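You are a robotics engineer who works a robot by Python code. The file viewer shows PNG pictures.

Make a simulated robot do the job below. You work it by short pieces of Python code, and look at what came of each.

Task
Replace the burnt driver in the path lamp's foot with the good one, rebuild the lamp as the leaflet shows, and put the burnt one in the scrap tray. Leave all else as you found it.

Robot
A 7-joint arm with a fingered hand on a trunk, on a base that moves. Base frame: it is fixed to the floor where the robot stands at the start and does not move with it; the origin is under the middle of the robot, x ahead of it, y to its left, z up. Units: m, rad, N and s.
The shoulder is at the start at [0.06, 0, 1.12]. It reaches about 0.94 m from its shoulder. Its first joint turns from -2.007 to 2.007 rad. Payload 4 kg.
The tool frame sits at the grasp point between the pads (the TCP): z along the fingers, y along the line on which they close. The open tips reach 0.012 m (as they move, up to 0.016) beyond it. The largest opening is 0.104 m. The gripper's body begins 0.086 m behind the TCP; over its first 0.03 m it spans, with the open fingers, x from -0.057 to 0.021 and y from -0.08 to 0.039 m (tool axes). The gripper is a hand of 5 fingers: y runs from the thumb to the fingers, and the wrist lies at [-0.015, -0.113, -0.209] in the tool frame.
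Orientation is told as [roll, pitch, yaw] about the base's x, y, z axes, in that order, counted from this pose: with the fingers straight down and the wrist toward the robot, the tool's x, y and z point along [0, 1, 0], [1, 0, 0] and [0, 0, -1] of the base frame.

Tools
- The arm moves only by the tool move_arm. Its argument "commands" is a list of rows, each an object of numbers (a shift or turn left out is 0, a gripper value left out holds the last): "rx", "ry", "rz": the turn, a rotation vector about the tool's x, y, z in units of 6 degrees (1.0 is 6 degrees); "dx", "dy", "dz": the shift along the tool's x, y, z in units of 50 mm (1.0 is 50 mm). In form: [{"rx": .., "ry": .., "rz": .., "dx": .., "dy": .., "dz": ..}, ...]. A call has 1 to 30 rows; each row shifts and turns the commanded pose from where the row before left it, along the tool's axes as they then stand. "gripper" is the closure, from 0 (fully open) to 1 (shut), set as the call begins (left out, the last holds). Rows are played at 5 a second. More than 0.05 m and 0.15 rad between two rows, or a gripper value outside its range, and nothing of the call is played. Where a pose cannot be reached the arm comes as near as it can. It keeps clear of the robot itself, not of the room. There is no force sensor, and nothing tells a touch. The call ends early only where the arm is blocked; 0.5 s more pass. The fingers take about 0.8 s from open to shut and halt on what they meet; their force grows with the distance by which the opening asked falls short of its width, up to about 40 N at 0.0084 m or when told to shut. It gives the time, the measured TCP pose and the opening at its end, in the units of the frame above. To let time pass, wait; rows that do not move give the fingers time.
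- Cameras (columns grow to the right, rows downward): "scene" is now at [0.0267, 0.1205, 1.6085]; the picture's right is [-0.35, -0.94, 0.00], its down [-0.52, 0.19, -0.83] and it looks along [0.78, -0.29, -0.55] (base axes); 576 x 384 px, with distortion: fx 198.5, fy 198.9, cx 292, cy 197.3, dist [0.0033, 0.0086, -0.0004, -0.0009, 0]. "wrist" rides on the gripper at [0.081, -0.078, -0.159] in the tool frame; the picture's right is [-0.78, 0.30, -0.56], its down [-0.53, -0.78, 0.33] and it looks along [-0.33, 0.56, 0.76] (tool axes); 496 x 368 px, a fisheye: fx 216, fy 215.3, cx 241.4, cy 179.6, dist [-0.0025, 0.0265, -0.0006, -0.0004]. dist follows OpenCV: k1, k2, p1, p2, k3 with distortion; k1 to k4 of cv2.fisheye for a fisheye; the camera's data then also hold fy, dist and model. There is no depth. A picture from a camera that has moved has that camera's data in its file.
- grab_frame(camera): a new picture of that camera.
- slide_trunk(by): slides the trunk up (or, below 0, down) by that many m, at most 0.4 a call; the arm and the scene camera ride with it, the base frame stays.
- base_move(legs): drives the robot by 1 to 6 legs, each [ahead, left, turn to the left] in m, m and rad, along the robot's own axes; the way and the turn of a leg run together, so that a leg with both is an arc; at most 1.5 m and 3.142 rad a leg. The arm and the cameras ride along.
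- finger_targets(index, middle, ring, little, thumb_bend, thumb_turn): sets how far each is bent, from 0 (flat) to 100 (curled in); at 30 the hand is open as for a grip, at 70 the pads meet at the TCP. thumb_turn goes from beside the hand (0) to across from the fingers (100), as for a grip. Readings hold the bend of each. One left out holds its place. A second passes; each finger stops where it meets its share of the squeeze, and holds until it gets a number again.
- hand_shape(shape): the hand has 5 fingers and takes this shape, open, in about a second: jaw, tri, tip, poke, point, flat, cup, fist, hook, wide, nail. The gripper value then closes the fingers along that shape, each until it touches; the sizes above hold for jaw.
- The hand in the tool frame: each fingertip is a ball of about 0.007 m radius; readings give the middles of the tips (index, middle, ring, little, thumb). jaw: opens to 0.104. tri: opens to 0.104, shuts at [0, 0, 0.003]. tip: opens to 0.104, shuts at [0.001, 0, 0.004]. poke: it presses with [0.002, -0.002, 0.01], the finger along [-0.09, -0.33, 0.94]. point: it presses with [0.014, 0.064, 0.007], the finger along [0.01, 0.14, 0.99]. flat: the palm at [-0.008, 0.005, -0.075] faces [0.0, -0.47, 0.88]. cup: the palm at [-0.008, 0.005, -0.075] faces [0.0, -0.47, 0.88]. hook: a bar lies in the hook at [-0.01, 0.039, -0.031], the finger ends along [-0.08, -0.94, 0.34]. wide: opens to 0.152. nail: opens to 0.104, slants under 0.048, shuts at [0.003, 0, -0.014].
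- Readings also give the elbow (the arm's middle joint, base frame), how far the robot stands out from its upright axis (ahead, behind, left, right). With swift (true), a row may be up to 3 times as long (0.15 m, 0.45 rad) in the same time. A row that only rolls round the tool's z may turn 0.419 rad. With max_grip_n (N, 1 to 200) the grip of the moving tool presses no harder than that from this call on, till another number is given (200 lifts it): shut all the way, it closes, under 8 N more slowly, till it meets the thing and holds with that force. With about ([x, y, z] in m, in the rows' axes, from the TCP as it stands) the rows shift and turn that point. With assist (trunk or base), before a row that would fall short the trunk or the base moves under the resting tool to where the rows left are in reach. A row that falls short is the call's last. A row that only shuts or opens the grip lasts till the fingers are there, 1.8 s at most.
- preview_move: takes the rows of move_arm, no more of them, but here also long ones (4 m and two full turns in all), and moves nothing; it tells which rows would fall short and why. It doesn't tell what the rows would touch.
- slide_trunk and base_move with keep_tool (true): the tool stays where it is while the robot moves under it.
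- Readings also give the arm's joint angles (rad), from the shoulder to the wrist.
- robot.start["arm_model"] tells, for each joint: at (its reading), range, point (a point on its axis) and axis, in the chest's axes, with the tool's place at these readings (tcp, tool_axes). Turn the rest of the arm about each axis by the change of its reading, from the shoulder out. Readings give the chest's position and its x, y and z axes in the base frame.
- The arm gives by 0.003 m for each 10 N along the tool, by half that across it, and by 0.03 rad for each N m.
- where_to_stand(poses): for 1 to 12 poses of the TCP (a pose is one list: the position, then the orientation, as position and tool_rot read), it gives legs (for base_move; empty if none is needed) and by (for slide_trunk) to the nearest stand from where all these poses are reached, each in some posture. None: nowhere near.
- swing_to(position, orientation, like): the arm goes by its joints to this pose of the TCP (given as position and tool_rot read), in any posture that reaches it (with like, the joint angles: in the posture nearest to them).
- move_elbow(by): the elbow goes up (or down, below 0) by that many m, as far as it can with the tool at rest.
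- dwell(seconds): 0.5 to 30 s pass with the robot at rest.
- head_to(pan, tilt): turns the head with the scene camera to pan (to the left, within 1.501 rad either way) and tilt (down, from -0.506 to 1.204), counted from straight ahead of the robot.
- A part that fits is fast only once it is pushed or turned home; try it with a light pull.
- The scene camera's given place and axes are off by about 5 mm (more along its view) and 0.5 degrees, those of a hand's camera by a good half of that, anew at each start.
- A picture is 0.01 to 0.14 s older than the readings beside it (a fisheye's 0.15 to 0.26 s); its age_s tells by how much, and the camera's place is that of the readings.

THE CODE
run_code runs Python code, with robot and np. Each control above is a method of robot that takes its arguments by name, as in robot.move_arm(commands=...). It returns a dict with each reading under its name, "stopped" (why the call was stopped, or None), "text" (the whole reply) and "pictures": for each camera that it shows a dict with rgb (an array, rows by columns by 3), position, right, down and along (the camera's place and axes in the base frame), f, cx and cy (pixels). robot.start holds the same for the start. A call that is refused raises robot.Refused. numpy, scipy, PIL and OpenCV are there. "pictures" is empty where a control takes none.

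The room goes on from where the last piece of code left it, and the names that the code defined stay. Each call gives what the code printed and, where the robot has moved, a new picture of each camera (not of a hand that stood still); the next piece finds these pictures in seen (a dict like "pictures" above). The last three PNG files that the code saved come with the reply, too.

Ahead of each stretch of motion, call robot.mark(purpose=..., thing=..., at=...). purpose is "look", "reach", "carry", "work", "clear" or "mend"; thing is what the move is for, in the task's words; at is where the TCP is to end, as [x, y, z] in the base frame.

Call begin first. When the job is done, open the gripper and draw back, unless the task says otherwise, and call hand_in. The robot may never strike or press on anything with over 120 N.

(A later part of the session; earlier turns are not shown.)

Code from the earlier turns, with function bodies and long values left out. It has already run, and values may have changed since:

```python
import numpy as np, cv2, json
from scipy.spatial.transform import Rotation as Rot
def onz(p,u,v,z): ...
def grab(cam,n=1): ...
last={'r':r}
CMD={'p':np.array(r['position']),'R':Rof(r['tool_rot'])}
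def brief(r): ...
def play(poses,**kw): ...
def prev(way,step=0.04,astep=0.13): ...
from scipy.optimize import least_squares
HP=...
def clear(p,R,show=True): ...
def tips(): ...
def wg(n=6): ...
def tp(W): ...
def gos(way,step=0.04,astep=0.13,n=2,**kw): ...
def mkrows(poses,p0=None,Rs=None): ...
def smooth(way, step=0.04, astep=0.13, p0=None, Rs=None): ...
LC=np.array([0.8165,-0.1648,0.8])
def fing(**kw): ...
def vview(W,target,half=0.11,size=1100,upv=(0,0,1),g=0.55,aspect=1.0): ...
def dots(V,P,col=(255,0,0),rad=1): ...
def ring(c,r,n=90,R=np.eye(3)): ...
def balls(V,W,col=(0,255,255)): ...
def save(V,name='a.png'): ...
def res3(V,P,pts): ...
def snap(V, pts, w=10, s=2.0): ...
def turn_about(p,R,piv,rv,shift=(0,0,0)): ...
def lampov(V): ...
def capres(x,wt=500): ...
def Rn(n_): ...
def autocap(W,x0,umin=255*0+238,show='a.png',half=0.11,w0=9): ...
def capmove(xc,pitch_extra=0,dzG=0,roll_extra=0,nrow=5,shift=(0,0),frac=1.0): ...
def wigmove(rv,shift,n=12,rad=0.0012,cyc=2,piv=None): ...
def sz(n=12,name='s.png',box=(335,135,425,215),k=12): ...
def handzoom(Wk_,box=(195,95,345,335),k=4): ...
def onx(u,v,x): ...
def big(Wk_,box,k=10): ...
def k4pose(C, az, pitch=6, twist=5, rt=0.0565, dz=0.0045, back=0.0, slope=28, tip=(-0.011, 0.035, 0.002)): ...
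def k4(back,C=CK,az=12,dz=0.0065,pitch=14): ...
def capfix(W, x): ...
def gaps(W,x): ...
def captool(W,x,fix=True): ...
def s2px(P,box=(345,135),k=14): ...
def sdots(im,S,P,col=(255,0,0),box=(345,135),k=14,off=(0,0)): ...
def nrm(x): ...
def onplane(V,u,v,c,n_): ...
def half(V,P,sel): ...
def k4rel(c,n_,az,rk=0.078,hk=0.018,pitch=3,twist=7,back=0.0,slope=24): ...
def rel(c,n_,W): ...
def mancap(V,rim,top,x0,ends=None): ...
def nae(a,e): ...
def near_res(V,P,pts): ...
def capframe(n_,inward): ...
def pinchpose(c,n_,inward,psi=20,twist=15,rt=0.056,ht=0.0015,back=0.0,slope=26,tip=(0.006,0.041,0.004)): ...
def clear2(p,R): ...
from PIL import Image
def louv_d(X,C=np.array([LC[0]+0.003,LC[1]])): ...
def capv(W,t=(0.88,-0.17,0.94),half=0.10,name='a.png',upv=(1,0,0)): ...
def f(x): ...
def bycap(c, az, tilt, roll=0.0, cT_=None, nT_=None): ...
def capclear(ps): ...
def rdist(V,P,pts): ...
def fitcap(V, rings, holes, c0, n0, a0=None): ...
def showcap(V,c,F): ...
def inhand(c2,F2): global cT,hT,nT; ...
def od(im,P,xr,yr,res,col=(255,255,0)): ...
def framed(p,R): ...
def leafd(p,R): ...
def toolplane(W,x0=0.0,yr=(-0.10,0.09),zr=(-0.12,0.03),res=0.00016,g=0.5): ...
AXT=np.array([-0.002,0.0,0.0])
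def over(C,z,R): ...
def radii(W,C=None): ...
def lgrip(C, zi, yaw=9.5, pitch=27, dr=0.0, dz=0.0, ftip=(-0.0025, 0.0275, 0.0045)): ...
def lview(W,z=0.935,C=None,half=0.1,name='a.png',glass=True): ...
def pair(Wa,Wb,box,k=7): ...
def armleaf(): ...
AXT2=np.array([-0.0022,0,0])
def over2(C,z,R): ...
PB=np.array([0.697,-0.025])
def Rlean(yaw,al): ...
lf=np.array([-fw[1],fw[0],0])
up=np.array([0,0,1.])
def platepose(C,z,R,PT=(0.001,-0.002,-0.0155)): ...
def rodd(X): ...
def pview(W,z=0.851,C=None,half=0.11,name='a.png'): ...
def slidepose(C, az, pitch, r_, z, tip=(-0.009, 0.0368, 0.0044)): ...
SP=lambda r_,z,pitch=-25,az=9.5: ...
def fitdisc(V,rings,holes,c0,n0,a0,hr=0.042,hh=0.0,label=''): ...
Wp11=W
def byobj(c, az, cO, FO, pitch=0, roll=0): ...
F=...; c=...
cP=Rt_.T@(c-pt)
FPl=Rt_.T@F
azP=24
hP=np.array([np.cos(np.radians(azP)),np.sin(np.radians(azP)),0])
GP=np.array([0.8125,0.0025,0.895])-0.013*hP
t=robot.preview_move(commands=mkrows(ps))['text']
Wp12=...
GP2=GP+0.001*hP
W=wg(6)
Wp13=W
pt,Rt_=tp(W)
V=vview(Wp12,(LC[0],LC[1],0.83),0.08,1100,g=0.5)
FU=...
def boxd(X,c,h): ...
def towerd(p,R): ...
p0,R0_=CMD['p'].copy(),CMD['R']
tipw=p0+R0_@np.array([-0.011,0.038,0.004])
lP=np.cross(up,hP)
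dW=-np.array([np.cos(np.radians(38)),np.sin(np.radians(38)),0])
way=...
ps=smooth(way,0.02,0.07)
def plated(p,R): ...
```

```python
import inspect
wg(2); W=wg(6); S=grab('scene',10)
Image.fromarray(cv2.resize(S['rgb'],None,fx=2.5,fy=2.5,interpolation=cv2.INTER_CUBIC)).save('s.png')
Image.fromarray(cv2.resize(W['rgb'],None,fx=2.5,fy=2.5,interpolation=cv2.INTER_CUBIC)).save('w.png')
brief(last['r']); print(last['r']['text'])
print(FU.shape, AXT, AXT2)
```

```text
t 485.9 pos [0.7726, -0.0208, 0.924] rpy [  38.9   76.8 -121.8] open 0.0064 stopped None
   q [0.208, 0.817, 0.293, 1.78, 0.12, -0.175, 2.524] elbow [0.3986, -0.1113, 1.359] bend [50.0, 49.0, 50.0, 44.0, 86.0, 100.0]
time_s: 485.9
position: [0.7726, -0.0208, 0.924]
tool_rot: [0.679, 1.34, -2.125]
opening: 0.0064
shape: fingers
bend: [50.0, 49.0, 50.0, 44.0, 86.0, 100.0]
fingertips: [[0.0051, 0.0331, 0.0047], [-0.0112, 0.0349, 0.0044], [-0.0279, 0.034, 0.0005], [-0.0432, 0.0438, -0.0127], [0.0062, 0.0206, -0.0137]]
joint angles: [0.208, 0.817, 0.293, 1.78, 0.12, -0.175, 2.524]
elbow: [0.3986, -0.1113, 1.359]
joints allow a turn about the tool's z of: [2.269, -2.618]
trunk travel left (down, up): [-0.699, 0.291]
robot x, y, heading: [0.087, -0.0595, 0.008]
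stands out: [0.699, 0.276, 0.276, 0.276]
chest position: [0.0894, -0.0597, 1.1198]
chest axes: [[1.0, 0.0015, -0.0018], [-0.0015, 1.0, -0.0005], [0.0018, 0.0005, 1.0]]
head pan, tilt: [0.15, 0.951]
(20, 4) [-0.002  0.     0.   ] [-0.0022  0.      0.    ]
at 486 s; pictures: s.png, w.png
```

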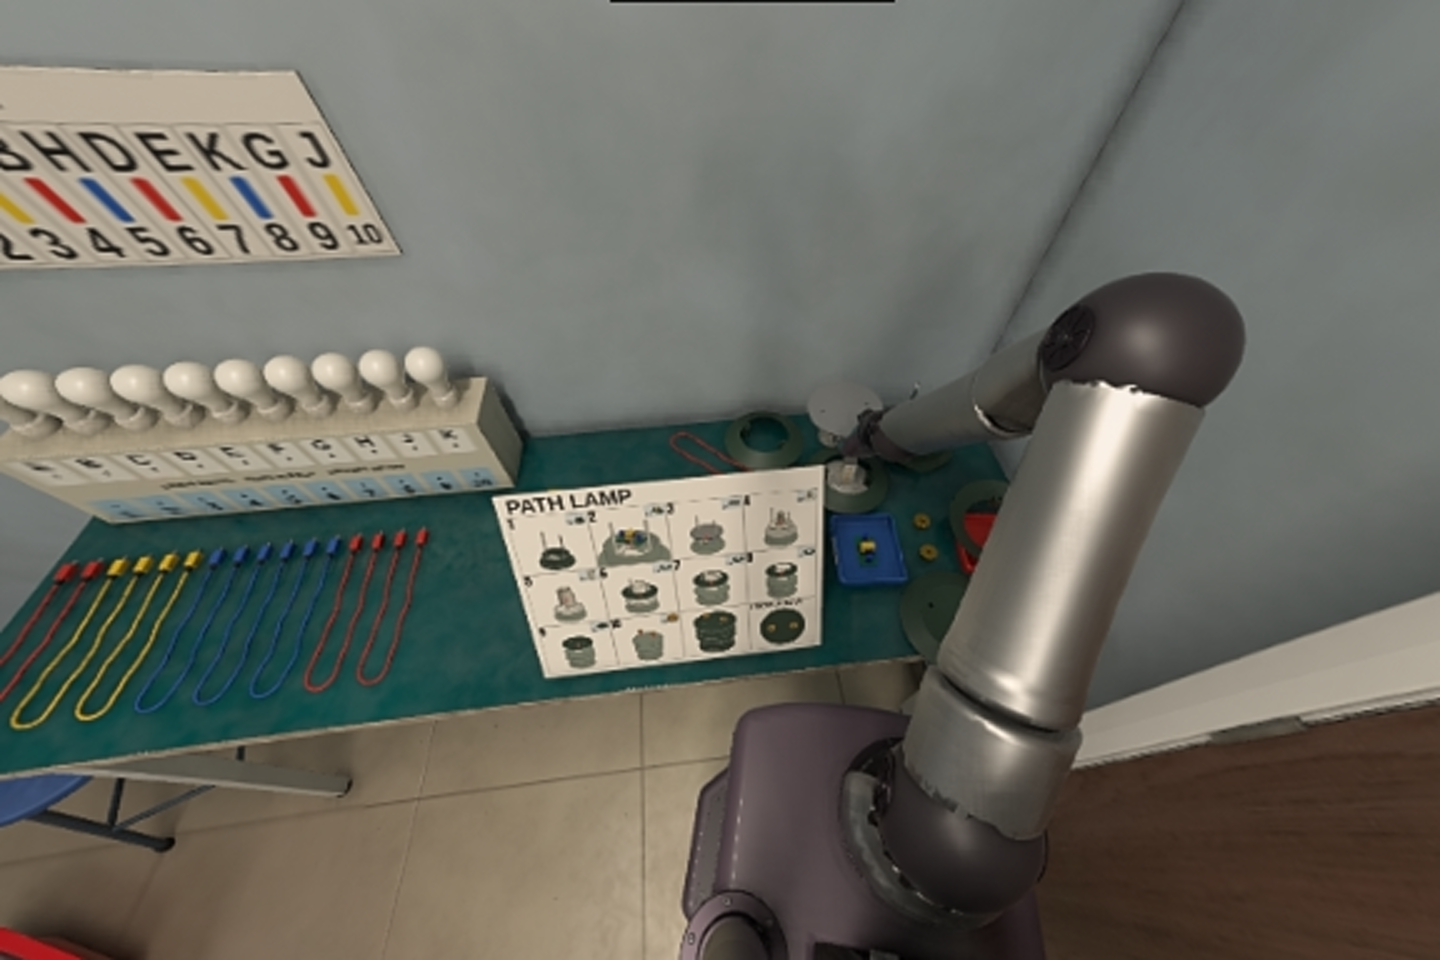

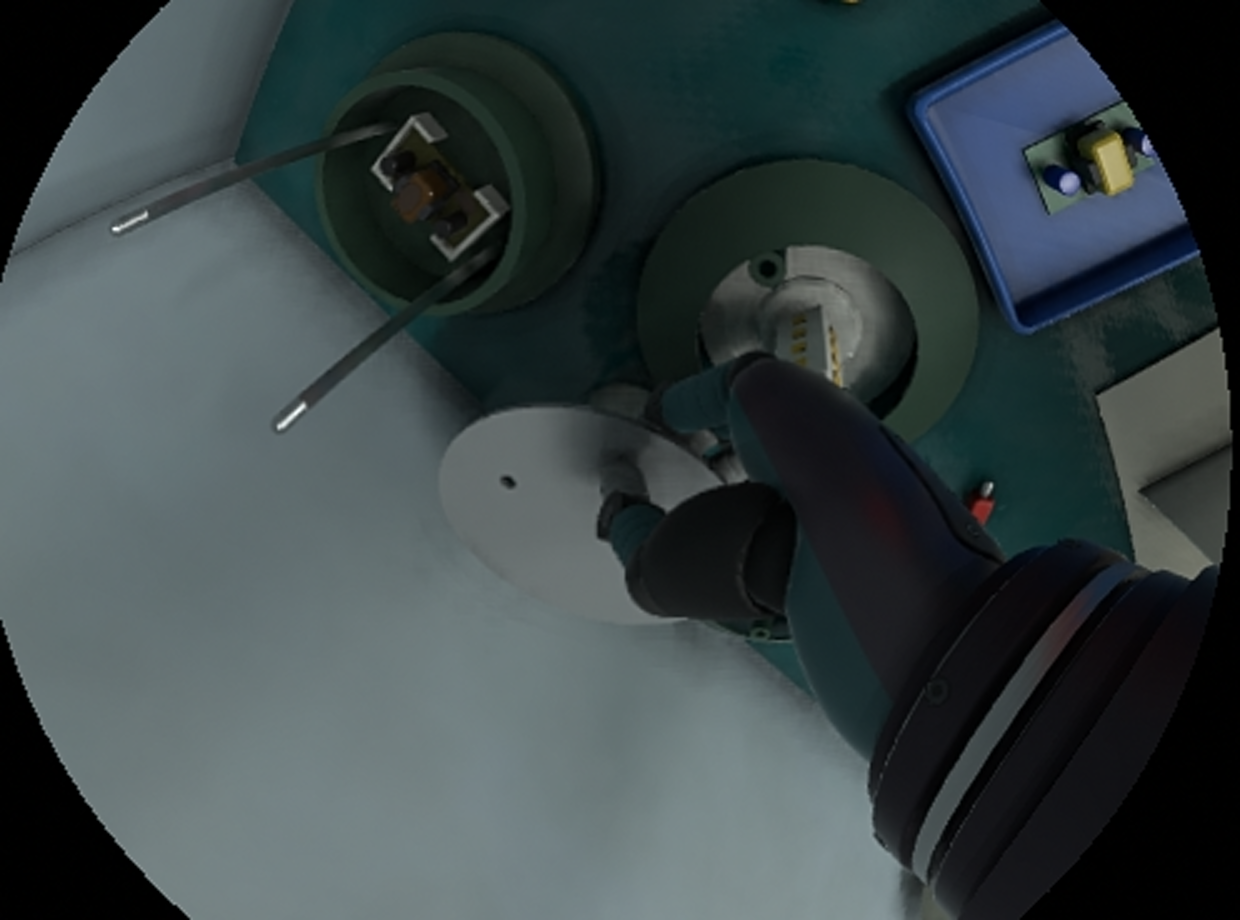

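```python
print(FU.round(4)); print(HP); 
for p,R in [(CMD['p'],CMD['R'])]+ps: print(p.round(4),towerd(p,R),plated(p,R),clear(p,R,False).round(3),leafd(p,R))
```

```text
[[ 0.006  0.038  0.004  0.007]
 [ 0.006  0.041 -0.012  0.009]
 [ 0.006  0.045 -0.031  0.011]
 [ 0.006  0.039 -0.048  0.01 ]
 [ 0.006  0.031 -0.066  0.011]
 [-0.011  0.04   0.004  0.007]
 [-0.011  0.043 -0.012  0.009]
 [-0.011  0.047 -0.031  0.011]
 [-0.011  0.041 -0.048  0.01 ]
 [-0.011  0.033 -0.066  0.011]
 [-0.028  0.04   0.001  0.007]
 [-0.028  0.043 -0.015  0.009]
 [-0.028  0.047 -0.034  0.011]
 [-0.028  0.041 -0.051  0.01 ]
 [-0.028  0.033 -0.069  0.011]
 [-0.043  0.042 -0.011  0.007]
 [-0.043  0.045 -0.027  0.009]
 [-0.043  0.049 -0.046  0.011]
 [-0.043  0.043 -0.063  0.01 ]
 [-0.043  0.035 -0.081  0.011]]
[((0.006, 0.059, 0.003), 0.012), ((-0.043, 0.057, -0.019), 0.012), ((-0.028, 0.06, 0), 0.012), ((0, -0.06, 0.002), 0.012), ((0.006, 0.055, -0.05), 0.016), ((-0.045, 0.05, -0.06), 0.016), ((0.081, -0.078, -0.159), 0.035), ((-0.015, -0.113, -0.209), 0.046), ((-0.015, -0.06, -0.14), 0.05)]
[ 0.7725 -0.0195  0.921 ] 0.0017 -0.0019 0.105 0.071
[ 0.7637 -0.0266  0.9216] -0.0 -0.0025 0.113 0.072
[ 0.7565 -0.0328  0.9219] 0.0023 -0.0004 0.12 0.075
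[ 0.7506 -0.0382  0.9219] 0.0057 0.0 0.123 0.078
[ 0.7451 -0.0431  0.9221] 0.0071 0.0067 0.126 0.082
[ 0.7395 -0.0475  0.9233] 0.0099 0.0137 0.129 0.087
[ 0.736  -0.0532  0.9273] 0.0138 0.0199 0.133 0.093
[ 0.7335 -0.0611  0.9457] 0.0334 0.0282 0.137 0.104
[ 0.7322 -0.0706  0.9745] 0.063 0.0487 0.141 0.116
at 486 s; pictures: none, as the robot has not moved
```

```python
robot.mark(purpose='clear',thing='cover plate',at=[0.732,-0.071,0.975])
fing(index=48,middle=47,ring=47,little=45,thumb_bend=74)
wg(2); W=wg(6); V=vview(W,[GP2[0],GP2[1],0.893],half=0.11,size=1000)
dots(V,ring([GP2[0],GP2[1],0.895],0.07)); balls(V,W); save(V); sz(10,'s.png',(300,140,380,215),12)
```

```text
bend [48.0, 47.0, 47.0, 44.0, 76.0, 100.0] open 0.02 
  tips [[0.0054, 0.0346, 0.0053], [-0.0114, 0.0358, 0.0044], [-0.0279, 0.0384, -0.0002], [-0.0432, 0.0438, -0.0127], [0.0015, 0.0, 0.001]] 
  span [0.0351 0.0382 0.0484 0.0641]
at 487 s; pictures: scene, wrist, a.png, s.png
```

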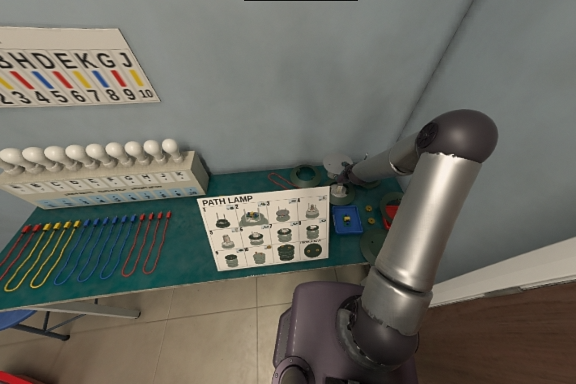

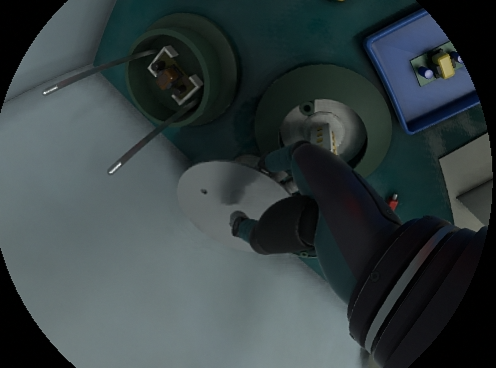

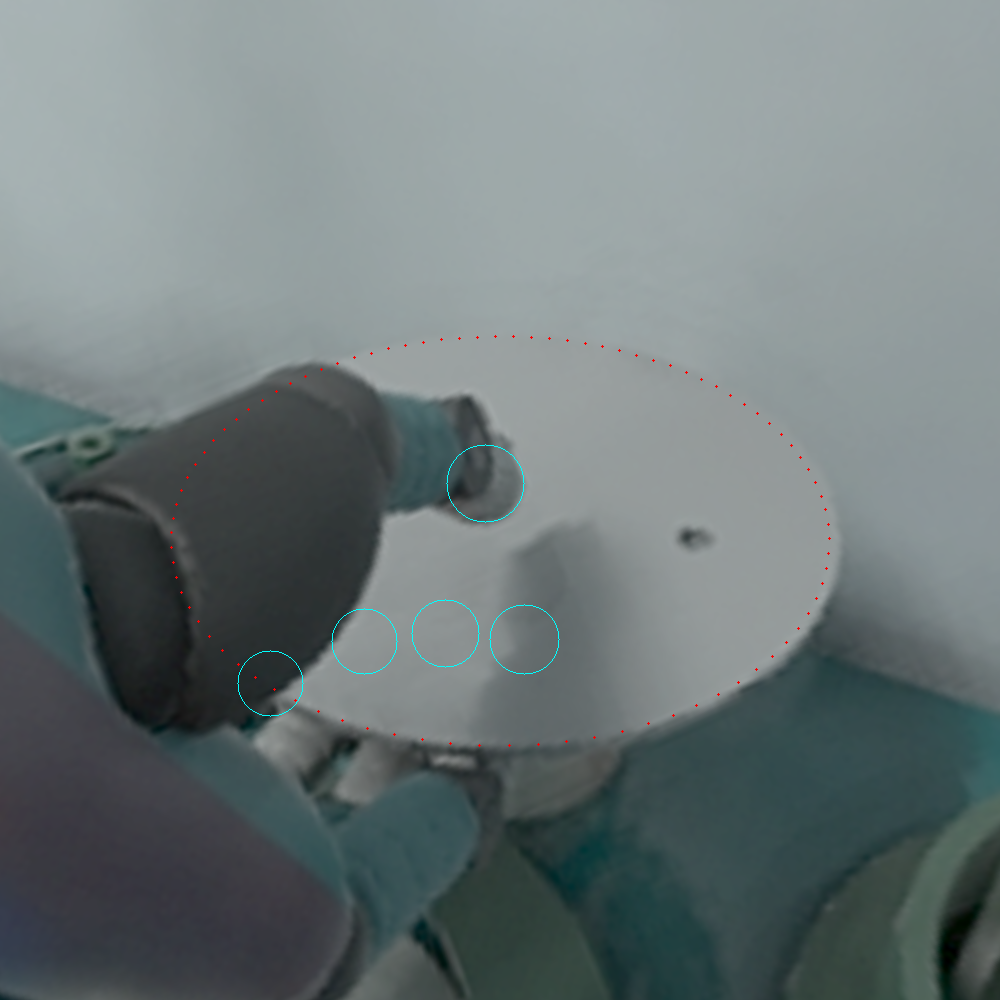

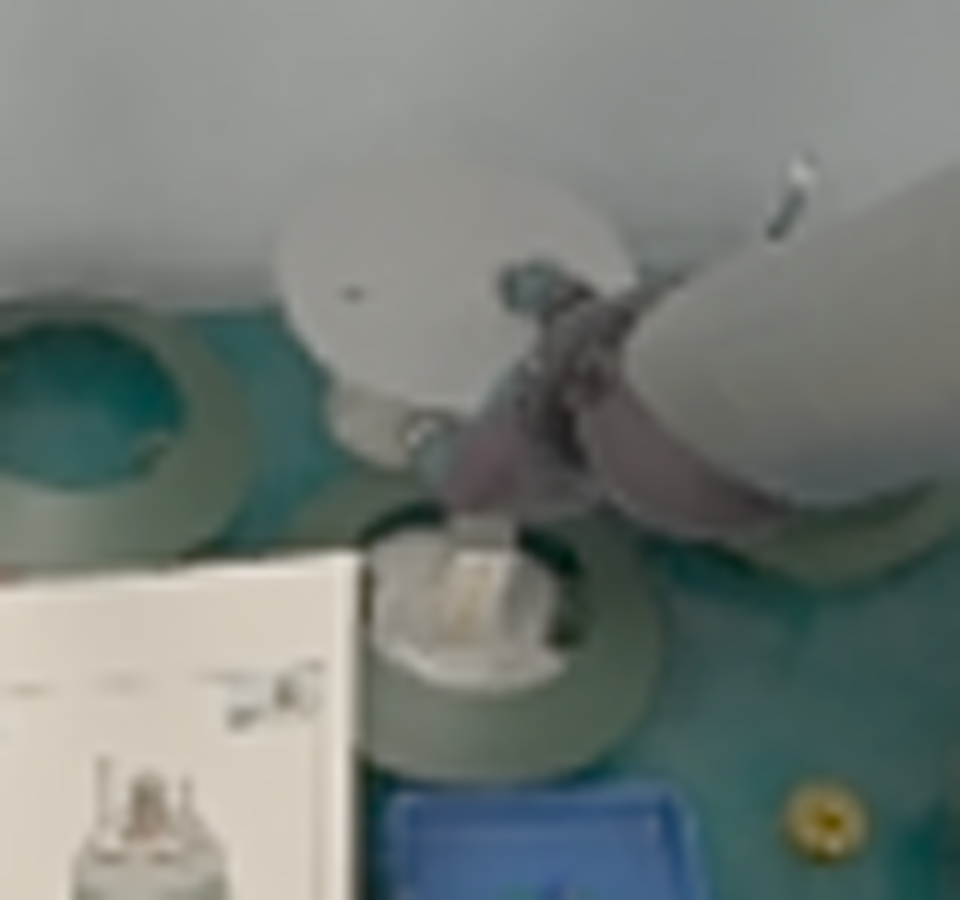

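```python
Wq0=W
PS_OUT=list(ps)
play(PS_OUT)
wg(2); W=wg(6); Wq1=W; V=vview(W,[GP2[0]-0.03,GP2[1],0.87],half=0.15,size=1000)
dots(V,ring([GP2[0],GP2[1],0.895],0.07)); balls(V,W); save(V); print(armleaf())
```

```text
t 489.1 pos [0.7321, -0.0726, 0.9727] rpy [  18.4   60.9 -140.8] open 0.0193 stopped None
   q [0.058, 0.585, 0.005, 1.752, 0.171, 0.349, 2.506] elbow [0.3398, -0.0699, 1.408] bend [49.0, 47.0, 47.0, 44.0, 77.0, 100.0]
   err mm [-0.1 -2.  -1.8] deg [0.15 0.08 0.18]
0.173
at 489 s; pictures: scene, wrist, a.png
```

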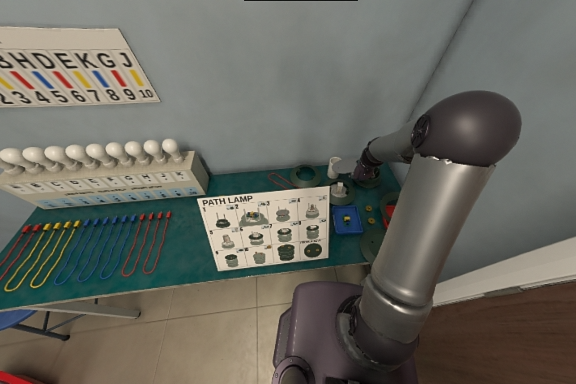

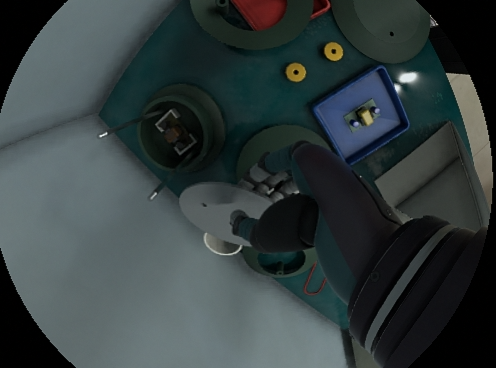

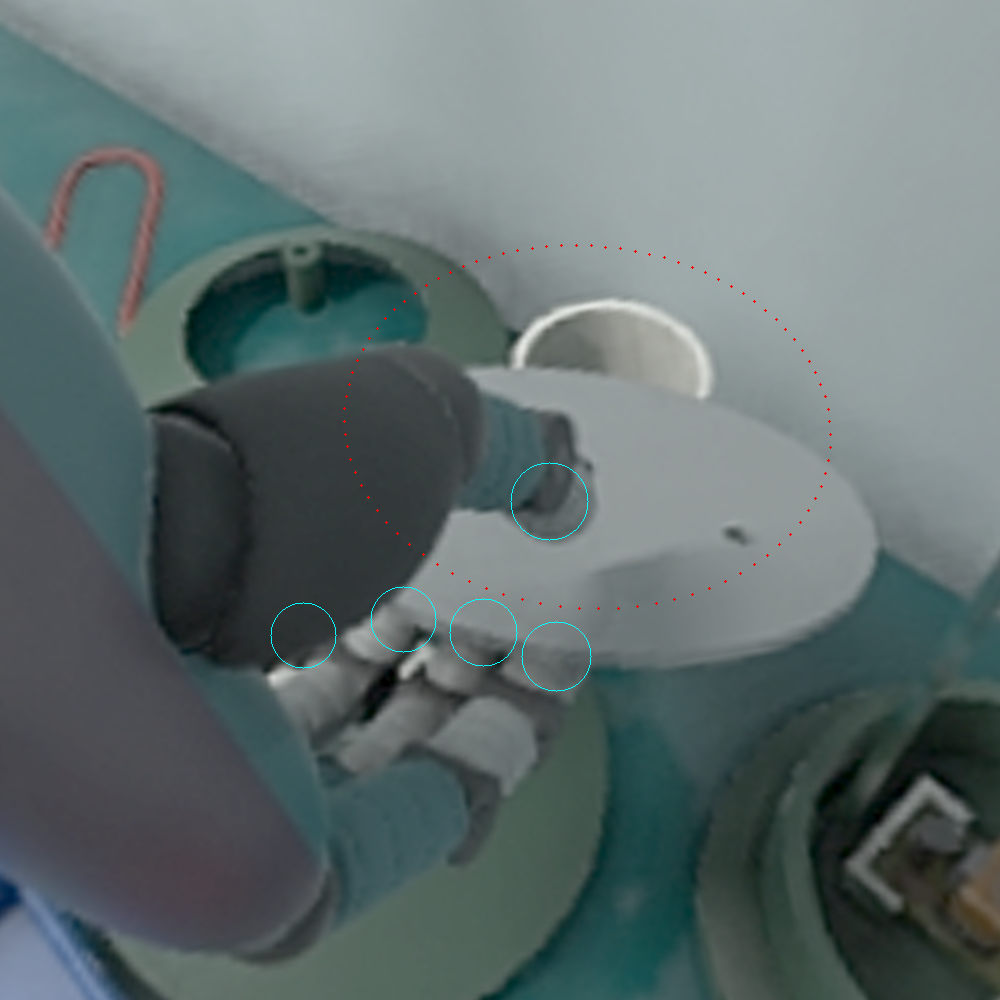

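```python
S=sz(16,'s.png',(300,135,390,215),12); Sq1=S
Image.fromarray(big(Wq1,(165,150,325,280),8)).save('a.png')
tips(); pt,Rt_=tp(Wq1)
print((pt+np.array(last['r']['fingertips'])@Rt_.T).round(4))
```

```text
tips [[0.005, 0.034, 0.0049], [-0.0114, 0.0358, 0.0044], [-0.0279, 0.0384, -0.0002], [-0.0432, 0.0438, -0.0127], [0.0003, 0.001, 0.0]] open 0.0193
true [ 0.7348 -0.073   0.9751] [  18.51   60.93 -140.7 ] minus cmd [ 2.5 -2.4  0.5]
[[ 0.728  -0.0866  0.9439]
 [ 0.7206 -0.0724  0.94  ]
 [ 0.7094 -0.0595  0.9373]
 [ 0.6909 -0.0507  0.936 ]
 [ 0.7345 -0.0735  0.9742]]
at 489 s; pictures: s.png, a.png
```

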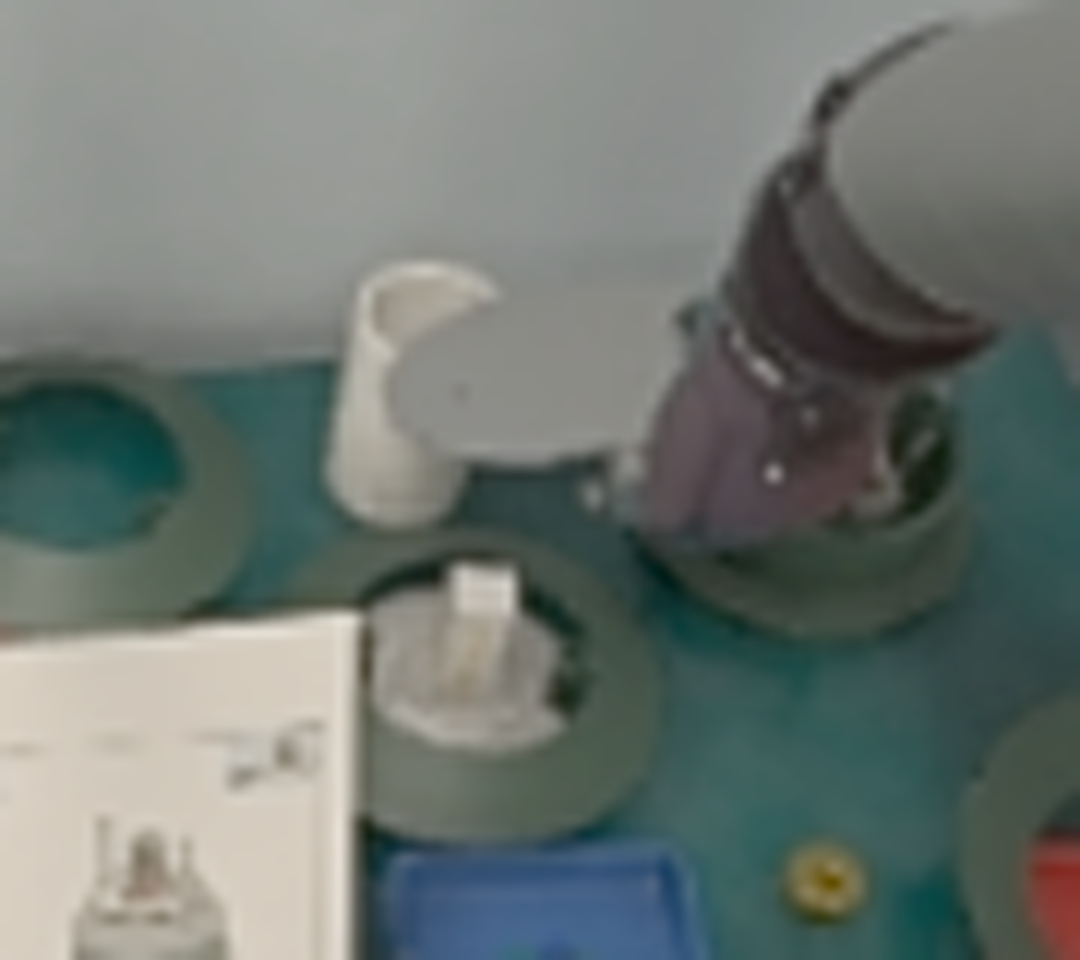

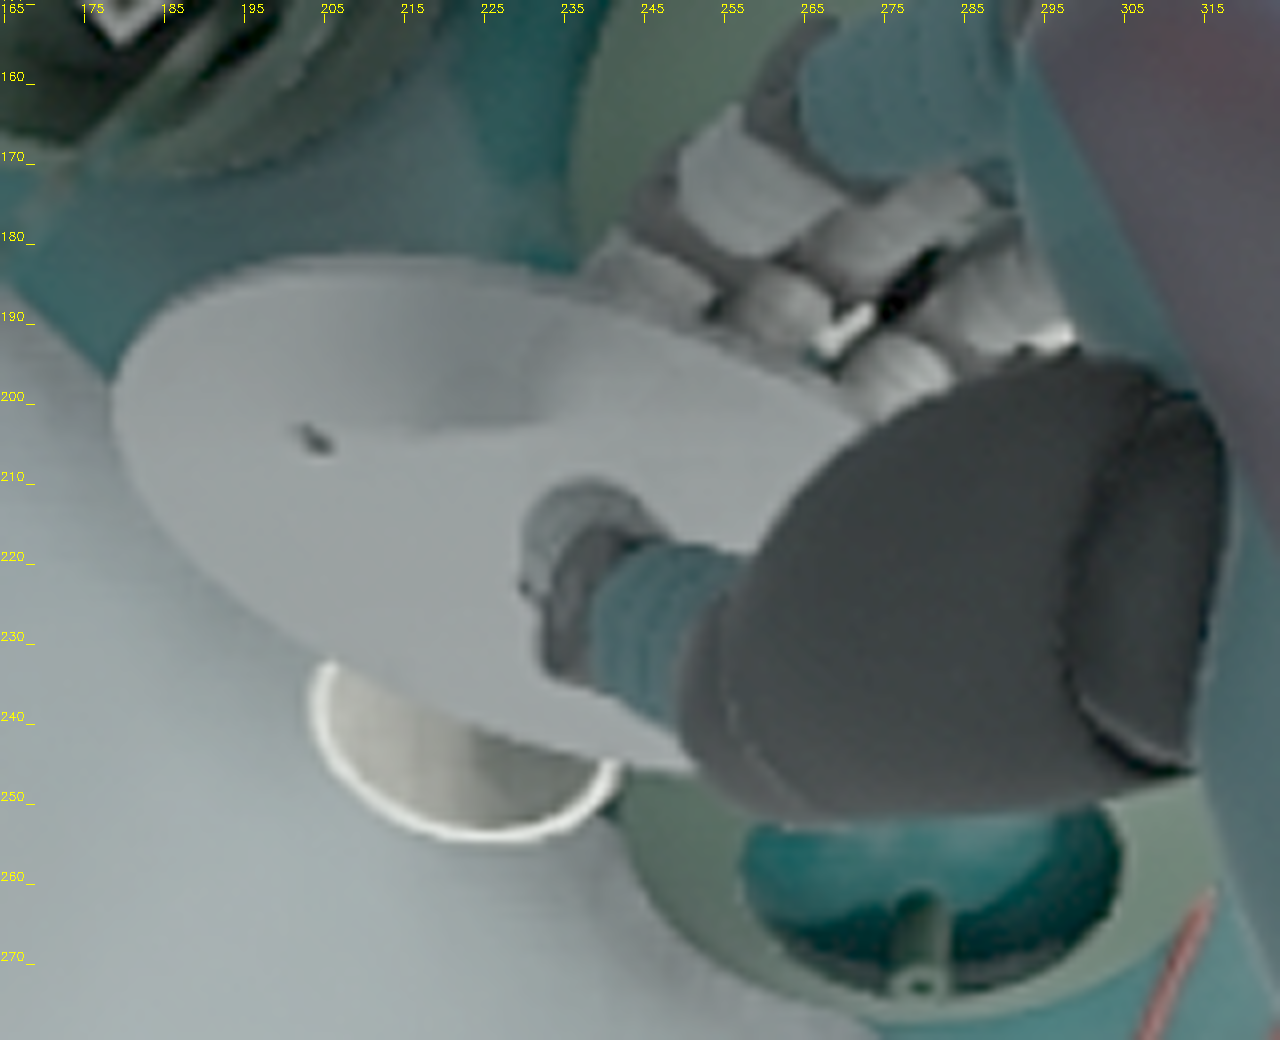

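```python
def bpx(L,box,k): return np.array([[box[0]+u/k-.5,box[1]+v/k-.5] for u,v in L])
bx=(165,150,325,280)
rim=bpx([(112,400),(130,345),(180,303),(250,275),(350,262),(450,264),(550,282),(650,314),(750,354),(850,413),(125,455),(170,530),(250,610),(330,662),(450,715),(550,745),(680,770)],bx,8)
h=bpx([(313,438)],bx,8)[0]
for s in (1,-1):
    c,F=fitdisc(Wq1,[(0.07,0,rim)],[(s,h[0],h[1])],[0.77,-0.035,0.92],[0.3,0.3,0.85],[-0.5,0.8,0])
cB,FB=fitdisc(Wq1,[(0.07,0,rim)],[(-1,h[0],h[1])],[0.77,-0.035,0.92],[0.3,0.3,0.85],[-0.5,0.8,0])
print(FB[:,2], np.degrees(np.arccos(FB[2,2])), np.degrees(np.arctan2(FB[1,2],FB[0,2])))
gl=bpx([(330,665),(315,710),(340,770),(400,815),(480,835),(560,822),(610,770)],bx,8)
Pg=np.array([onz(Wq1,u,v,0.892) for u,v in gl]); 
so=least_squares(lambda x: np.linalg.norm(Pg[:,:2]-x[:2],axis=1)-x[2],[0.81,0,0.029]); print('glass',so.x)
Pf=pt+np.array(last['r']['fingertips'])@Rt_.T
for X in Pf:
    v=FB.T@(X-cB); print('r %.4f h %.4f'%(np.hypot(*v[:2]),v[2]))
G=ring([so.x[0],so.x[1],0.892],0.0295,72); v=(G-cB)@FB; rr=np.hypot(v[:,0],v[:,1]); m=rr<0.072; print(np.c_[rr,v[:,2]][m].round(4))
V=vview(Sq1,[0.77,-0.04,0.9],half=0.14,size=900); dots(V,ring(cB,0.07,90,FB)); dots(V,G,(0,255,0)); save(V)
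```

```text
centre [ 0.7649 -0.043   0.9274] pitch(far down) 20.6 roll(right down) -13.2 holes az -64.5 rms 0.4
 centre [ 0.7649 -0.043   0.9274] pitch(far down) 20.6 roll(right down) -13.2 holes az 115.5 rms 0.4
 centre [ 0.7649 -0.043   0.9274] pitch(far down) 20.6 roll(right down) -13.2 holes az 115.5 rms 0.4
[0.3092656  0.28406436 0.90755839] 24.82991035185765 42.56786682956635
glass [0.81802461 0.00613115 0.0285901 ]
r 0.0588 h -0.0089
r 0.0536 h -0.0106
r 0.0573 h -0.0129
r 0.0728 h -0.0173
r 0.0588 h 0.0244
[[ 0.0708 -0.0084]
 [ 0.0685 -0.0093]
 [ 0.0662 -0.0101]
 [ 0.0641 -0.0109]
 [ 0.062  -0.0116]
 [ 0.0602 -0.0122]
 [ 0.0585 -0.0127]
 [ 0.057  -0.0132]
 [ 0.0558 -0.0136]
 [ 0.0548 -0.0138]
 [ 0.0541 -0.014 ]
 [ 0.0538 -0.0141]
 [ 0.0538 -0.0141]
 [ 0.0541 -0.014 ]
 [ 0.0547 -0.0138]
 [ 0.0557 -0.0136]
 [ 0.0569 -0.0132]
 [ 0.0583 -0.0127]
 [ 0.06   -0.0122]
 [ 0.0619 -0.0116]
 [ 0.0639 -0.0109]
 [ 0.066  -0.0101]
 [ 0.0683 -0.0093]
 [ 0.0706 -0.0084]]
at 489 s; pictures: a.png
```

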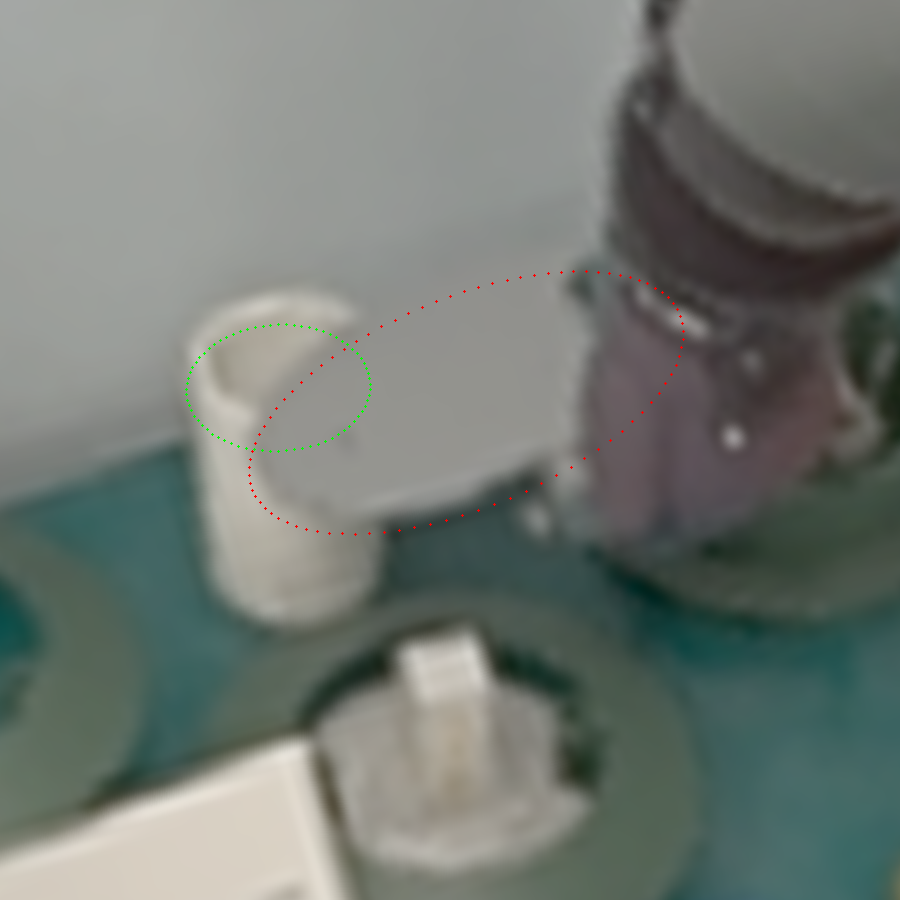

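```python
GL=np.array([0.8135,0.0035])
for az in (18,30,35,40,45,50):
    p,R=slidepose(GL,az,-12,0.040,0.879); print(az,'tower',towerd(p,R),'walls',clear2(p,R),'frame',framed(p,R),'rod',rodd(p+np.array([a for a,b in HP])@R.T).round(3))
for az in (9.5,15,20,25):
    p,R=byobj([LC[0],LC[1],0.85],az-8.5,cP,FPl); print('lamp',np.degrees(np.arctan2(R[1,2],R[0,2])).round(1),clear2(p,R),clear(p,R,False).round(3))
itp=np.array([0.005,0.034,0.0049]); bias_=pt-CMD['p']
def hitch(az,d,z,yaw):
    R=Rot.from_euler('z',yaw,degrees=True).as_matrix()@PS_OUT[-1][1]
    X=np.array([GL[0]+d*np.cos(np.radians(az)),GL[1]+d*np.sin(np.radians(az)),z]); return X-R@itp-np.array([0.0015,-0.002,0.001]),R
for a in [(226.5,0.124,0.944,0),(230,0.126,0.92,7),(235,0.122,0.897,15),(240,0.114,0.881,23),(240,0.063,0.880,23),(240,0.063,0.870,23),(240,0.09,0.872,23)]:
    p,R=hitch(*a); print(a,p.round(4),'tower',towerd(p,R),clear2(p,R),framed(p,R),rodd(p+np.array([a for a,b in HP])@R.T).round(3))
prev([hitch(235,0.122,0.897,15),hitch(240,0.114,0.881,23),hitch(240,0.063,0.880,23)])
```

```text
18 tower 0.0117 walls (np.float64(0.116), np.float64(0.193)) frame 0.355 rod 0.104
30 tower 0.0022 walls (np.float64(0.112), np.float64(0.16)) frame 0.338 rod 0.095
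35 tower 0.0034 walls (np.float64(0.109), np.float64(0.147)) frame 0.334 rod 0.089
40 tower 0.0052 walls (np.float64(0.107), np.float64(0.136)) frame 0.334 rod 0.08
45 tower 0.0078 walls (np.float64(0.104), np.float64(0.126)) frame 0.336 rod 0.072
50 tower 0.0125 walls (np.float64(0.1), np.float64(0.118)) frame 0.341 rod 0.063
lamp -4.4 (np.float64(0.149), np.float64(0.114)) 0.114
lamp 1.1 (np.float64(0.152), np.float64(0.096)) 0.096
lamp 6.1 (np.float64(0.153), np.float64(0.08)) 0.08
lamp 11.1 (np.float64(0.153), np.float64(0.064)) 0.064
(226.5, 0.124, 0.944, 0) [ 0.7334 -0.0708  0.9742] tower 0.0626 (np.float64(0.185), np.float64(0.17)) 0.332 0.098
(230, 0.126, 0.92, 7) [ 0.736  -0.0766  0.9502] tower 0.0428 (np.float64(0.183), np.float64(0.152)) 0.319 0.091
(235, 0.122, 0.897, 15) [ 0.745  -0.0795  0.9272] tower 0.0308 (np.float64(0.174), np.float64(0.136)) 0.315 0.077
(240, 0.114, 0.881, 23) [ 0.7559 -0.078   0.9112] tower 0.0294 (np.float64(0.161), np.float64(0.126)) 0.319 0.063
(240, 0.063, 0.88, 23) [ 0.7814 -0.0338  0.9102] tower 0.0079 (np.float64(0.125), np.float64(0.162)) 0.366 0.071
(240, 0.063, 0.87, 23) [ 0.7814 -0.0338  0.9002] tower 0.0049 (np.float64(0.125), np.float64(0.162)) 0.366 0.071
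(240, 0.09, 0.872, 23) [ 0.7679 -0.0572  0.9022] tower 0.012 (np.float64(0.144), np.float64(0.143)) 0.341 0.062
every row is in reach
at 489 s; pictures: scene, wrist
```

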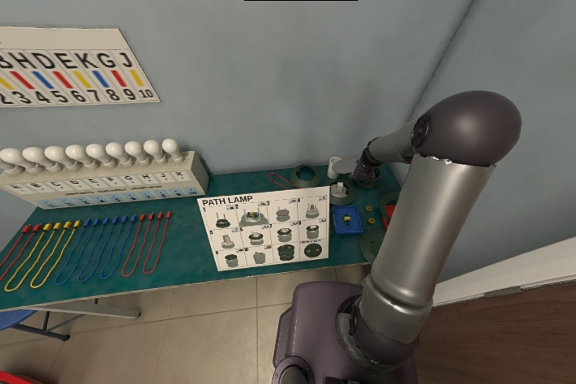

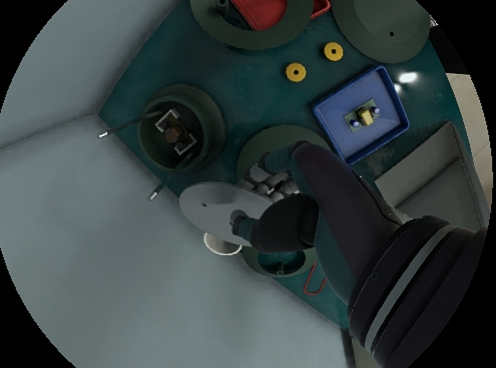

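```python
def hitch(az,d,z,dp=0,yaw=0):
    R0_=PS_OUT[-1][1]; hz=R0_[:,2].copy(); hz[2]=0; hz/=np.linalg.norm(hz); ax=np.cross([0,0,1],hz)
    R=Rot.from_euler('z',yaw,degrees=True).as_matrix()@Rot.from_rotvec(ax*np.radians(dp)).as_matrix()@R0_
    X=np.array([GL[0]+d*np.cos(np.radians(az)),GL[1]+d*np.sin(np.radians(az)),z]); return X-R@itp-np.array([0.0025,-0.0024,0.0005]),R
way=[hitch(226.5,0.127,0.915)+(0.008,),hitch(226.5,0.120,0.884)+(0.008,)]
for w in way: print(w[0],towerd(w[0],w[1]))
robot.mark(purpose='mend',thing='cover plate',at=list(way[-1][0]))
gos(way,n=1)
def plview(W,c=None):
    V=vview(W,[0.79,-0.02,0.892],half=0.12,size=1000); dots(V,ring([GL[0],GL[1],0.892],0.0295),(0,255,0)); balls(V,W)
    if c is not None: dots(V,ring([c[0],c[1],0.895],0.07))
    save(V); return V
wg(2); Wq2=wg(6); pt,Rt_=tp(Wq2); print(pt+Rt_@itp)
V=plview(Wq2,GL+0.061*np.array([np.cos(np.radians(226.5)),np.sin(np.radians(226.5))])); S=sz(12,'s.png',(300,135,390,215),10)
```

```text
[ 0.73033313 -0.07252744  0.94567427] 0.0352
[ 0.73515162 -0.06744982  0.91467427] 0.0048
t 491.1 pos [0.7355, -0.0694, 0.9152] rpy [  18.6   61.1 -140.7] open 0.019 stopped None
   q [0.063, 0.714, 0.026, 1.754, 0.199, 0.213, 2.475] elbow [0.3742, -0.0729, 1.3833] bend [49.0, 47.0, 47.0, 44.0, 77.0, 100.0]
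   err mm [ 0.3 -2.   0.5] deg [ 0.21 -0.09  0.14]
true [ 0.7365 -0.0689  0.9164] [  18.66   61.   -140.75] minus cmd [ 1.4 -1.5  1.7]
[ 0.72981685 -0.08256147  0.88517732]
at 491 s; pictures: scene, wrist, a.png, s.png
```

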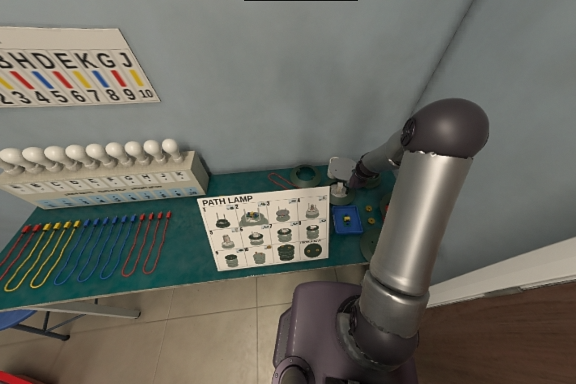

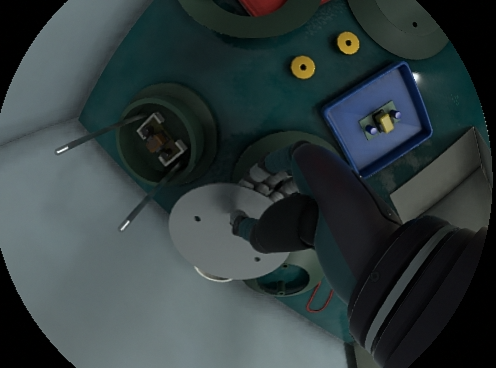

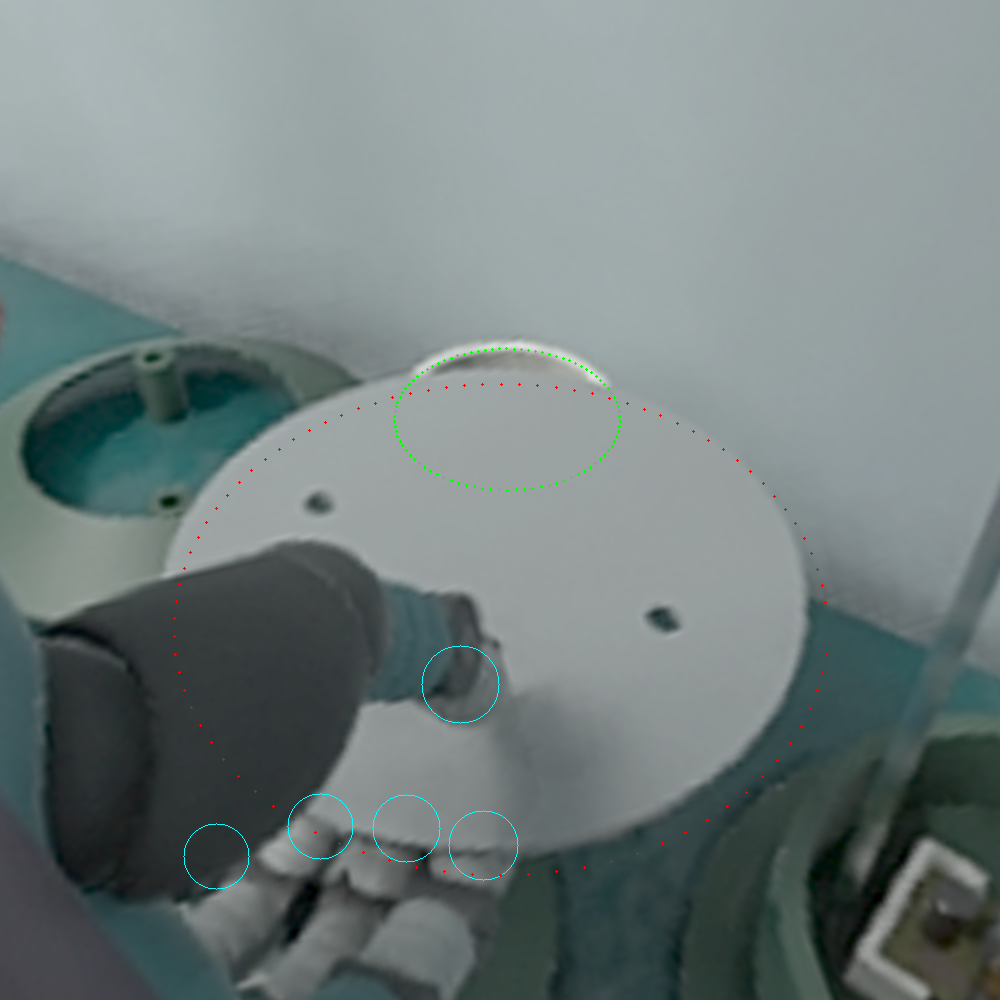

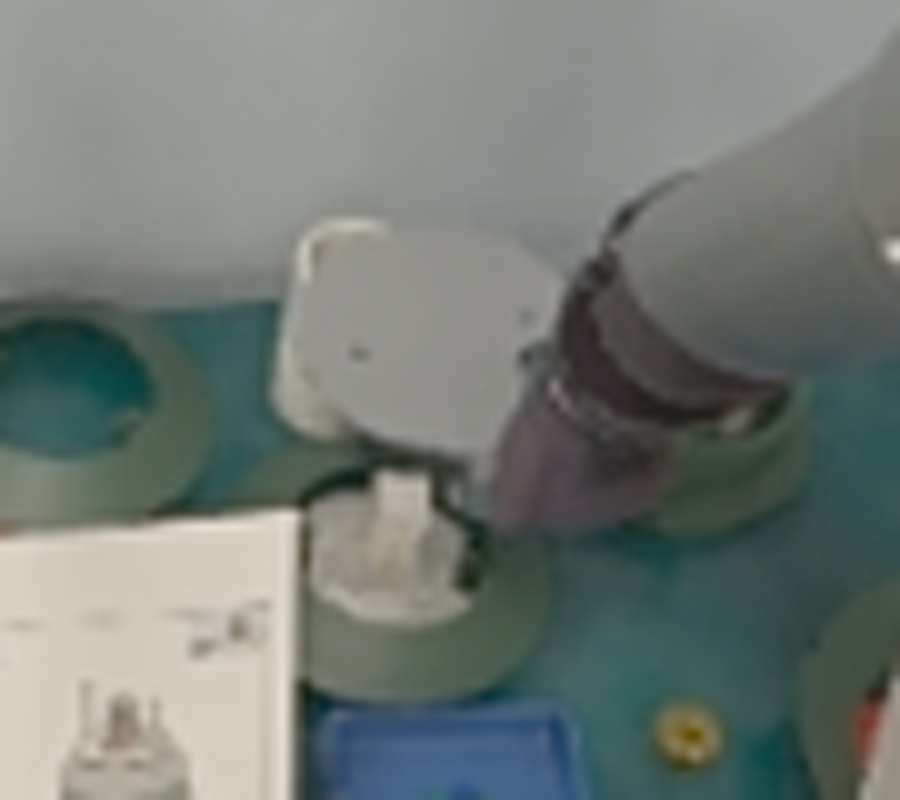

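```python
rimv=np.array([(168,572),(195,505),(250,445),(320,402),(400,374),(500,365),(600,385),(680,420),(750,480),(795,550),(806,620),(785,700),(730,762),(660,808),(580,840),(520,848),(400,843)],float)
c,F=fitdisc(V,[(0.07,0,rimv)],[(-1,662,618),(1,318,502)],[0.775,-0.038,0.895],[0,0,1],[-0.5,0.85,0])
print(F[:,2],np.degrees(np.arccos(F[2,2])),np.degrees(np.arctan2(F[1,2],F[0,2])))
Pf=pt+np.array(last['r']['fingertips'])@Rt_.T; print(Pf.round(4))
for X in Pf:
    v=F.T@(X-c); print('r %.4f h %.4f'%(np.hypot(*v[:2]),v[2]))
for z in (0.892,0.895):
    Pg=np.array([onz(V,u,v,z) for u,v in [(412,374),(440,353),(480,341),(520,339),(560,348),(590,364),(610,386)]])
    so=least_squares(lambda x: np.linalg.norm(Pg[:,:2]-x[:2],axis=1)-0.0295,[0.81,0]); print('glass',z,so.x,so.fun.round(4))
print('hitch->centre',np.degrees(np.arctan2(*(c-Pf[0])[1::-1])),'hitch->glass',np.degrees(np.arctan2(*(so.x-Pf[0,:2])[::-1])))
```

```text
centre [ 0.772  -0.0343  0.8954] pitch(far down) -0.5 roll(right down) 1.0 holes az 114.1 rms 2.5
[-0.00635394 -0.01896369  0.99979998] 1.1459833674196795 -108.52384725247303
[[ 0.7298 -0.0826  0.8852]
 [ 0.7224 -0.0683  0.8813]
 [ 0.7113 -0.0554  0.8786]
 [ 0.6928 -0.0465  0.8772]
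 [ 0.7363 -0.0695  0.9156]]
r 0.0643 h -0.0090
r 0.0603 h -0.0131
r 0.0645 h -0.0160
r 0.0803 h -0.0174
r 0.0498 h 0.0211
glass 0.892 [0.81637108 0.00681822] [-0.0006 -0.0001  0.0002  0.0004  0.     -0.0003 -0.0004]
glass 0.895 [0.81328741 0.00357724] [-0.0008 -0.0001  0.0002  0.0006  0.0001 -0.0003 -0.0006]
hitch->centre 48.797195927466156 hitch->glass 45.90125374791425
at 491 s; pictures: none, as the robot has not moved
```

```python
way=[hitch(226.5,0.115,0.8815,1)+(0.005,),hitch(226.5,0.092,0.8815,4)+(0.005,)]
for w in way: print(w[0],towerd(w[0],w[1]))
robot.mark(purpose='mend',thing='cover plate',at=list(way[-1][0]))
gos(way,n=1)
wg(2); Wq3=wg(6); pt,Rt_=tp(Wq3); print(pt+Rt_@itp)
V=plview(Wq3,GL+0.029*np.array([np.cos(np.radians(226.5)),np.sin(np.radians(226.5))])); S=sz(12,'s.png',(300,135,390,215),10)
```

```text
[ 0.7391091  -0.06365477  0.91198335] 0.0011
[ 0.7564683  -0.04647319  0.91135422] 0.002
t 493.0 pos [0.7562, -0.0472, 0.9117] rpy [  15.9   57.1 -143.1] open 0.0189 stopped None
   q [-0.072, 0.766, -0.082, 1.623, 0.188, 0.361, 2.564] elbow [0.3908, -0.0448, 1.373] bend [49.0, 47.0, 47.0, 44.0, 77.0, 100.0]
   err mm [-0.3 -0.7  0.3] deg [0.08 0.12 0.03]
true [ 0.7577 -0.0481  0.9136] [  15.69   57.2  -143.2 ] minus cmd [ 1.3 -1.7  2.3]
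[ 0.74894364 -0.06239463  0.88323731]
at 493 s; pictures: scene, wrist, a.png, s.png
```

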